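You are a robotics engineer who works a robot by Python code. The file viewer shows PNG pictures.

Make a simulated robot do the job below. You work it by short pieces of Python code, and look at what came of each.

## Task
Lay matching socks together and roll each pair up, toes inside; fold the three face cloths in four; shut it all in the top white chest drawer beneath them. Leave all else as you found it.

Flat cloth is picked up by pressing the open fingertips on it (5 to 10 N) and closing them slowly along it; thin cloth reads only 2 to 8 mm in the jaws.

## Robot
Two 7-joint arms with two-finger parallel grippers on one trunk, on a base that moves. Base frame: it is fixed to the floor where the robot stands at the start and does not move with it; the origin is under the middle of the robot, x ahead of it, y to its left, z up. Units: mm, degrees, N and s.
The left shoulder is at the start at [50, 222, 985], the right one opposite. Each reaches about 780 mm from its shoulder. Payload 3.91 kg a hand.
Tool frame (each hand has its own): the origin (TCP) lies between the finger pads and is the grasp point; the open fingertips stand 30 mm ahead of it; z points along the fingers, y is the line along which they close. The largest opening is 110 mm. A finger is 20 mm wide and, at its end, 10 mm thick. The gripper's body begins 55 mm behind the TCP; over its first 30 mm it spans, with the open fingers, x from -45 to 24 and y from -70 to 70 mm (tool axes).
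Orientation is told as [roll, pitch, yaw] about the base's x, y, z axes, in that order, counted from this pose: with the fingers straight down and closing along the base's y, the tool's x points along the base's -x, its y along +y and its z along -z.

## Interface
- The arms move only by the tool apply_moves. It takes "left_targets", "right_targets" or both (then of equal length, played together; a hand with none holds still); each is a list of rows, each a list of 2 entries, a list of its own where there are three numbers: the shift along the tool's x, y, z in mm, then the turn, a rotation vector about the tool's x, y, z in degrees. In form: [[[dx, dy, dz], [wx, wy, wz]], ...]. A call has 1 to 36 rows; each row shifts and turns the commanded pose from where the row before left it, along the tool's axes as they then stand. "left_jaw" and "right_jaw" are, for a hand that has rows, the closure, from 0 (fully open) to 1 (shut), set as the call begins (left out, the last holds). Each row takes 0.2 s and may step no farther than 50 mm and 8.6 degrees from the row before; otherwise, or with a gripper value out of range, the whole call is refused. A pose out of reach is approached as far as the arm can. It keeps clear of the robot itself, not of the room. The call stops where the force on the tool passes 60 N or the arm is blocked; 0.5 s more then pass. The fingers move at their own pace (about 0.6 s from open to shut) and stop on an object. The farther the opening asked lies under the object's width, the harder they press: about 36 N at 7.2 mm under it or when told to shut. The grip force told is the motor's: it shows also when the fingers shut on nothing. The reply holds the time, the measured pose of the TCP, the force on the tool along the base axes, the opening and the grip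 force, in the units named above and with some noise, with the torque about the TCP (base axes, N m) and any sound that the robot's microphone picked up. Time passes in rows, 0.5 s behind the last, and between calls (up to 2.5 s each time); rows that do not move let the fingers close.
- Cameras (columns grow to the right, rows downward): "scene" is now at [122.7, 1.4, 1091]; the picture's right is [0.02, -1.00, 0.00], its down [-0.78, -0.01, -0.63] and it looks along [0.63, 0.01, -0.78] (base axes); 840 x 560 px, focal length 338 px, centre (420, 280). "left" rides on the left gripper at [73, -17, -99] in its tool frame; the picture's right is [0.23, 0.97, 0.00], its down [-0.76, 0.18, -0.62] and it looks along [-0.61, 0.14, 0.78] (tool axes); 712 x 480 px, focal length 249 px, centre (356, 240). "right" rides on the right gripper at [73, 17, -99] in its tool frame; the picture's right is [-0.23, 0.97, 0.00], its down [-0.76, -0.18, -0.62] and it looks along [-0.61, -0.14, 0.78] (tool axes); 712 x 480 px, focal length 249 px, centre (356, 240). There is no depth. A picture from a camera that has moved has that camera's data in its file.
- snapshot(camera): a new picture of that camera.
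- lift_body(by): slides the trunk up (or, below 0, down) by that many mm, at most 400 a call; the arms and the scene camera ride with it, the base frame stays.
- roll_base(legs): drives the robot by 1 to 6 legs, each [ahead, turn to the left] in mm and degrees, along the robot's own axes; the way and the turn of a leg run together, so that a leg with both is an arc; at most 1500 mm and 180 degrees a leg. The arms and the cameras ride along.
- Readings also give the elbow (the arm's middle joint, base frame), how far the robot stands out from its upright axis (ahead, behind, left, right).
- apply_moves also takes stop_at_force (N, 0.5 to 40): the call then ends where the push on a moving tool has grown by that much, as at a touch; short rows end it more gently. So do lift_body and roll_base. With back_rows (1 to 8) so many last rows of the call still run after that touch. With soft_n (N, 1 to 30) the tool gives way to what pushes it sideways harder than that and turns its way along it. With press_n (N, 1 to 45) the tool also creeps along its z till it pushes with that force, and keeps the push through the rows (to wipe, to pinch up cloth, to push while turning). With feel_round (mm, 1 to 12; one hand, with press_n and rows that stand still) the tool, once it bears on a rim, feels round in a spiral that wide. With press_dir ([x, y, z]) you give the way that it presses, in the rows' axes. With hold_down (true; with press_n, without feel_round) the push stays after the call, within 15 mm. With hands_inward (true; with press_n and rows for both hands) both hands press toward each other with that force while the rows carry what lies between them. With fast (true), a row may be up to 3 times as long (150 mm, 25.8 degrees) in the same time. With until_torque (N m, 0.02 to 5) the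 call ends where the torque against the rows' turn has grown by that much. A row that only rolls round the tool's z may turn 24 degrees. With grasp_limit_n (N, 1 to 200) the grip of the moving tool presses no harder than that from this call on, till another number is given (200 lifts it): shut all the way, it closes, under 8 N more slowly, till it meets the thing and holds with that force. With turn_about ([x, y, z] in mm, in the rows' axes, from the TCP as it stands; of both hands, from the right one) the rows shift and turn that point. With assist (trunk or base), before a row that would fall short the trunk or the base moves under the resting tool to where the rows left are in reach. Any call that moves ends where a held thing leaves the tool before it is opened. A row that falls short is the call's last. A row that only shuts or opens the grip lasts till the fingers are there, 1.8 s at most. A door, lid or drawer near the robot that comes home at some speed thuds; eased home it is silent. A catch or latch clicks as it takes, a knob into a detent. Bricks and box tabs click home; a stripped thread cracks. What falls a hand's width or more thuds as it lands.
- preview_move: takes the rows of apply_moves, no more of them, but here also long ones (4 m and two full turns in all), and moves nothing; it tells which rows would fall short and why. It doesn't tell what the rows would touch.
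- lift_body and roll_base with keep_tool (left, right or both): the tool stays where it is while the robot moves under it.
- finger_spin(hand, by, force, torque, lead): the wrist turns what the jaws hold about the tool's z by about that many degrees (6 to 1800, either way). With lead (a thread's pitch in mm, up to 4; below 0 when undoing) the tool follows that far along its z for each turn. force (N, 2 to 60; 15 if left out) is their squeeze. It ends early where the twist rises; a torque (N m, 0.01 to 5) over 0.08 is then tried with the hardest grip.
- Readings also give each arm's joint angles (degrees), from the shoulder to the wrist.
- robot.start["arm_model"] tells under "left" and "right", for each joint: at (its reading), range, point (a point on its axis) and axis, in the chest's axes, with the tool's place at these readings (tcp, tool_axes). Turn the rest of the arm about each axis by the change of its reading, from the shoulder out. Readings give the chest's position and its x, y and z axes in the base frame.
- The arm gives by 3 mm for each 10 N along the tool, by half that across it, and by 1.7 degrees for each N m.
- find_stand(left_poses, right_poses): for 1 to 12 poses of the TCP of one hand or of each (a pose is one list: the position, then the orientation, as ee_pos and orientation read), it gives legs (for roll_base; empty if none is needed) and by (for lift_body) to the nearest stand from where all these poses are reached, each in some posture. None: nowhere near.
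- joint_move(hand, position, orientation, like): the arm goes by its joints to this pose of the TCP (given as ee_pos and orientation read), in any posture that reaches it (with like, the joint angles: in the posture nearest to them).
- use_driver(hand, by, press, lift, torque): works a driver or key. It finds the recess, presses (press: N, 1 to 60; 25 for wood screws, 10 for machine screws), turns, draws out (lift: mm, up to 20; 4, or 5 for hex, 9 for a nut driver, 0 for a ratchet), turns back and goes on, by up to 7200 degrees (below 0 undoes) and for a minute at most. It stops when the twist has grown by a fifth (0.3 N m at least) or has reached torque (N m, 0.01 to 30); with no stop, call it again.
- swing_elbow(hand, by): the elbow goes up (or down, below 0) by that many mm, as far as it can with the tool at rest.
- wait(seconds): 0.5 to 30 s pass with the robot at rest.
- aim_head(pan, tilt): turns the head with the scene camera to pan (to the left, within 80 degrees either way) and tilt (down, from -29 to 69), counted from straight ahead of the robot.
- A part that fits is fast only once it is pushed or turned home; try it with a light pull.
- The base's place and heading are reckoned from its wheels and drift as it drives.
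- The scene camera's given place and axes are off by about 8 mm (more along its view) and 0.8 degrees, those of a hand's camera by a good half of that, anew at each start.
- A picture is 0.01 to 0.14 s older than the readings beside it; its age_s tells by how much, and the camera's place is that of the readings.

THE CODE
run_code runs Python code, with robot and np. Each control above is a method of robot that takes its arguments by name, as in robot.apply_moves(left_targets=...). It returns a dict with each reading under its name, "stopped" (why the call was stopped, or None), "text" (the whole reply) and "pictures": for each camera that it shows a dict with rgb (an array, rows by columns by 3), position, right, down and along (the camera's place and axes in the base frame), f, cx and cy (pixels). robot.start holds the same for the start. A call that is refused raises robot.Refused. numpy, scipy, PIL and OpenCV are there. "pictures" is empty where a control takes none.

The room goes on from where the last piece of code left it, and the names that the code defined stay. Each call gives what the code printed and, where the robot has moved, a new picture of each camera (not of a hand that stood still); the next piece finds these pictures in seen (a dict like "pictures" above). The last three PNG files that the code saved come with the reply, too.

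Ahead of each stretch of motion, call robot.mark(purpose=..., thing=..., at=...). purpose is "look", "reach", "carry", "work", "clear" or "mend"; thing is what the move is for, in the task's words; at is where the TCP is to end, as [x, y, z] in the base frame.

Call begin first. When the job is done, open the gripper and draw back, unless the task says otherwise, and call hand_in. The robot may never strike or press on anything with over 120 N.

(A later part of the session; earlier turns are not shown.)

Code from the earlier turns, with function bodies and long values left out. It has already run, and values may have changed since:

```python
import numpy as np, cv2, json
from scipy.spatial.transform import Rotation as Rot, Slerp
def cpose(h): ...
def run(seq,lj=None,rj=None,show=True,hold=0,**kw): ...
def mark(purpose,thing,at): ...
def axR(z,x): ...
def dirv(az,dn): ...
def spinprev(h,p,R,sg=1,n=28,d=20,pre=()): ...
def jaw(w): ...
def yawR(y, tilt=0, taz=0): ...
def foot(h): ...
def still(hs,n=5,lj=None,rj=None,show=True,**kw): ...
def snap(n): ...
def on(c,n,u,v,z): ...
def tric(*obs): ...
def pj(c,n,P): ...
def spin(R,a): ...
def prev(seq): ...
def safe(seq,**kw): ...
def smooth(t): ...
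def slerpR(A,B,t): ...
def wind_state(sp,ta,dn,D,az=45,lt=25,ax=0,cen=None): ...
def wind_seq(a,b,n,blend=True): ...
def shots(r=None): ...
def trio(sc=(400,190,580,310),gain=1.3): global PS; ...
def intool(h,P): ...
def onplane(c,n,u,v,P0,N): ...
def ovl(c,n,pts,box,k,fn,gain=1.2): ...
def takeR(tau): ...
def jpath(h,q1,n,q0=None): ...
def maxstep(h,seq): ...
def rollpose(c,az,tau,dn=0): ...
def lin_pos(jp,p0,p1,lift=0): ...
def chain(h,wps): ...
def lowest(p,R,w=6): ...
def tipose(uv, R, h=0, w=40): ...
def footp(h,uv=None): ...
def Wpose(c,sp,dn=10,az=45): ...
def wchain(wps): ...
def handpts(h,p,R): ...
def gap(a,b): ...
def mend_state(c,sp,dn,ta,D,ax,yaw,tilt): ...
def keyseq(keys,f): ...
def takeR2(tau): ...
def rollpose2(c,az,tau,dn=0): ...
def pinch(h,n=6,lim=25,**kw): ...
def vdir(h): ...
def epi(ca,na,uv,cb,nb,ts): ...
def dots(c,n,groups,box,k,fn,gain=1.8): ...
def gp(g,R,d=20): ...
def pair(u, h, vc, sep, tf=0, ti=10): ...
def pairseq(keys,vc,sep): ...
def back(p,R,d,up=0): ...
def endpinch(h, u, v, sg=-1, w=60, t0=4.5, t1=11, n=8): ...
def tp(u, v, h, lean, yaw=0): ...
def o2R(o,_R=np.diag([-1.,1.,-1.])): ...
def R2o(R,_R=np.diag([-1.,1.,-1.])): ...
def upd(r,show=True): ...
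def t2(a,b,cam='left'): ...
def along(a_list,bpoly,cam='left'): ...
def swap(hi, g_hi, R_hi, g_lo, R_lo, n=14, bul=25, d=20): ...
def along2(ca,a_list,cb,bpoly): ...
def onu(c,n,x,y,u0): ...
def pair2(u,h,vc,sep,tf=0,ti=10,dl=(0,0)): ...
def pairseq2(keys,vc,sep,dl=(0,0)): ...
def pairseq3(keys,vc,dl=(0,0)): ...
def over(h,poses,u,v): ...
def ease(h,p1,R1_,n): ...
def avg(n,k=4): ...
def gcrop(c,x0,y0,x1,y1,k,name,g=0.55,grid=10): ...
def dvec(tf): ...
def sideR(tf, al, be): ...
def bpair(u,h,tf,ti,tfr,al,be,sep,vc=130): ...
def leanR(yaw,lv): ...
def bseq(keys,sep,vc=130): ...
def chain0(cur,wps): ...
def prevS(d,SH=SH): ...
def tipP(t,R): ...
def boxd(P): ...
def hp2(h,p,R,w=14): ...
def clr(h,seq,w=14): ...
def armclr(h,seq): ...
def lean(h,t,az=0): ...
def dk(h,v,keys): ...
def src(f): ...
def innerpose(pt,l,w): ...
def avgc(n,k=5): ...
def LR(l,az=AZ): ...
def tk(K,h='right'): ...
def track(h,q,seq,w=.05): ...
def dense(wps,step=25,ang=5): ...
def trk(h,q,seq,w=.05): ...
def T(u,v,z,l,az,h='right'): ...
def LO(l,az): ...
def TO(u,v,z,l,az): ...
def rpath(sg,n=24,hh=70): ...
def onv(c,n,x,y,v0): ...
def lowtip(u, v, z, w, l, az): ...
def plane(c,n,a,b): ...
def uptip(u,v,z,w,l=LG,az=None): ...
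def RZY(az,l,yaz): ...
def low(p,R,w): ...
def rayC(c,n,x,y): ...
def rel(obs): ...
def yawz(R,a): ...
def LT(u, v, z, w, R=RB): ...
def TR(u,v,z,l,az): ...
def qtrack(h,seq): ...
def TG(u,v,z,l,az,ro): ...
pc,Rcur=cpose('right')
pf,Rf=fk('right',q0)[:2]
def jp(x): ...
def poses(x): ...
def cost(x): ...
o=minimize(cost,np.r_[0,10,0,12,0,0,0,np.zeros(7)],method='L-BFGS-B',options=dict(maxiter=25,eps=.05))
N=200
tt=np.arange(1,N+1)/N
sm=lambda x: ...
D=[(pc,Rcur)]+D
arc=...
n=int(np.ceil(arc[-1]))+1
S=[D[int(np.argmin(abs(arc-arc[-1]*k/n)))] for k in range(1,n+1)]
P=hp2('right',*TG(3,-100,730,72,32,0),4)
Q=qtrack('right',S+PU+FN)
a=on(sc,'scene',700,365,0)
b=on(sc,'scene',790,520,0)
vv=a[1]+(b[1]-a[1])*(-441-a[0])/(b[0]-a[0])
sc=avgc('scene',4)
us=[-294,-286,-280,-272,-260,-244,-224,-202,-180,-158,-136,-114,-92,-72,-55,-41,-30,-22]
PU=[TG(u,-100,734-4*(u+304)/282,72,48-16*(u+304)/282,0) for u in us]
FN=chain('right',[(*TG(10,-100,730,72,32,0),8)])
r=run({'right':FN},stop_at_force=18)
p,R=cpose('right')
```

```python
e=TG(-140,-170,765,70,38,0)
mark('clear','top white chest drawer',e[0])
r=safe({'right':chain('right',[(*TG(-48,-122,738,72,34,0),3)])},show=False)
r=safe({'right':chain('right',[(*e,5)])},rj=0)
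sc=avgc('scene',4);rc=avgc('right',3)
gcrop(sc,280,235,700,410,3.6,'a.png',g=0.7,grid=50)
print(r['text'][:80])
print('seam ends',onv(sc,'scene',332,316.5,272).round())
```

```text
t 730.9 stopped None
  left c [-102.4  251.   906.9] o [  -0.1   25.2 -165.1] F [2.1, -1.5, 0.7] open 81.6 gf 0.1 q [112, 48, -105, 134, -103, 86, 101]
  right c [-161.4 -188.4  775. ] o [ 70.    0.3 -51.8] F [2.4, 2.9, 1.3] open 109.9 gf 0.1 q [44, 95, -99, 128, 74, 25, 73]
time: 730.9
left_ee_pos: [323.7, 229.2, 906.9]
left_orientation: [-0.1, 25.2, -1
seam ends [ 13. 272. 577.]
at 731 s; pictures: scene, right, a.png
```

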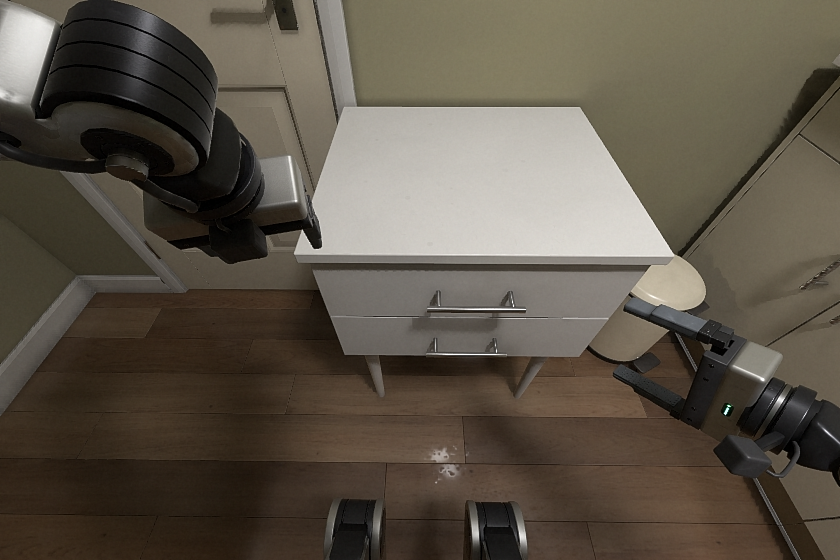

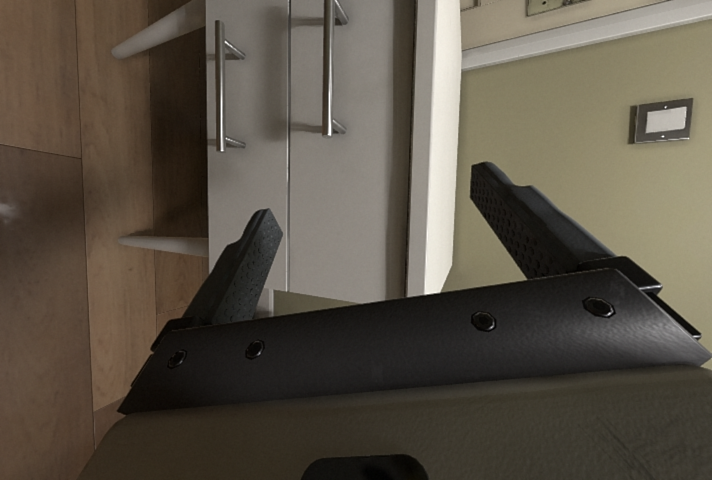

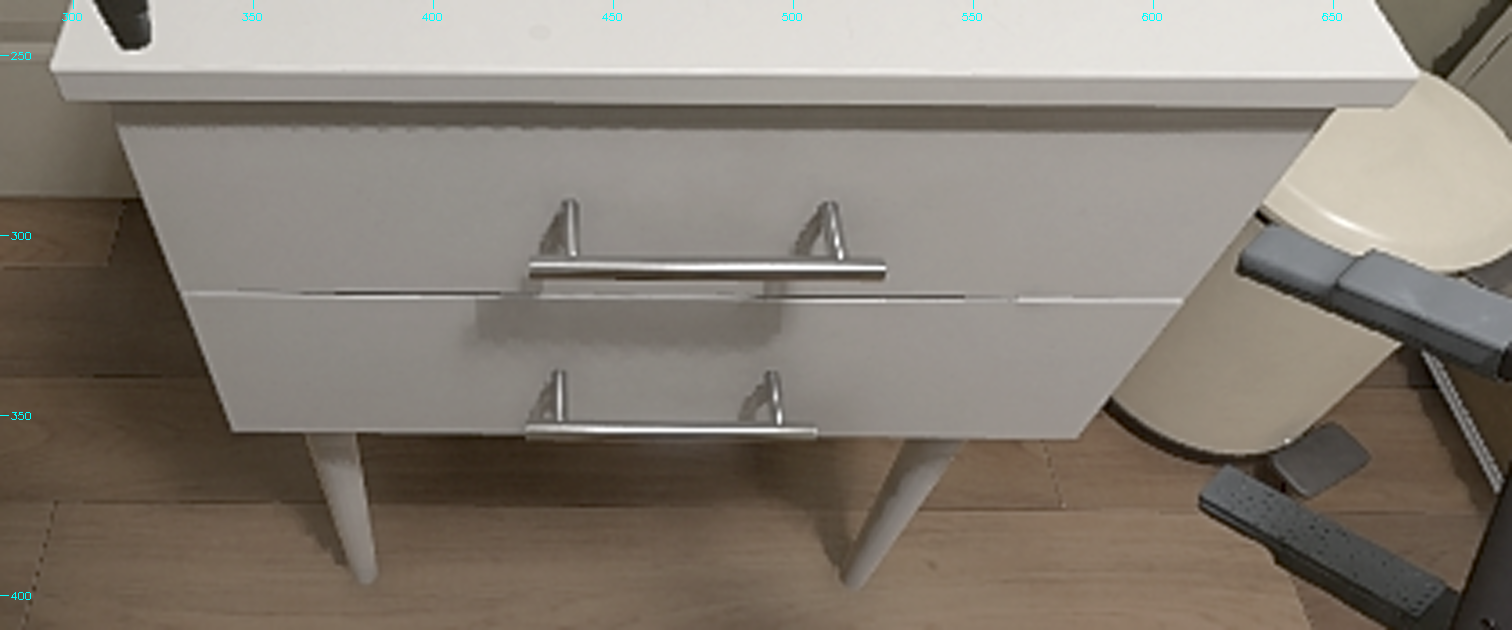

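Request:
hand_in()

```text
Handed in.
```

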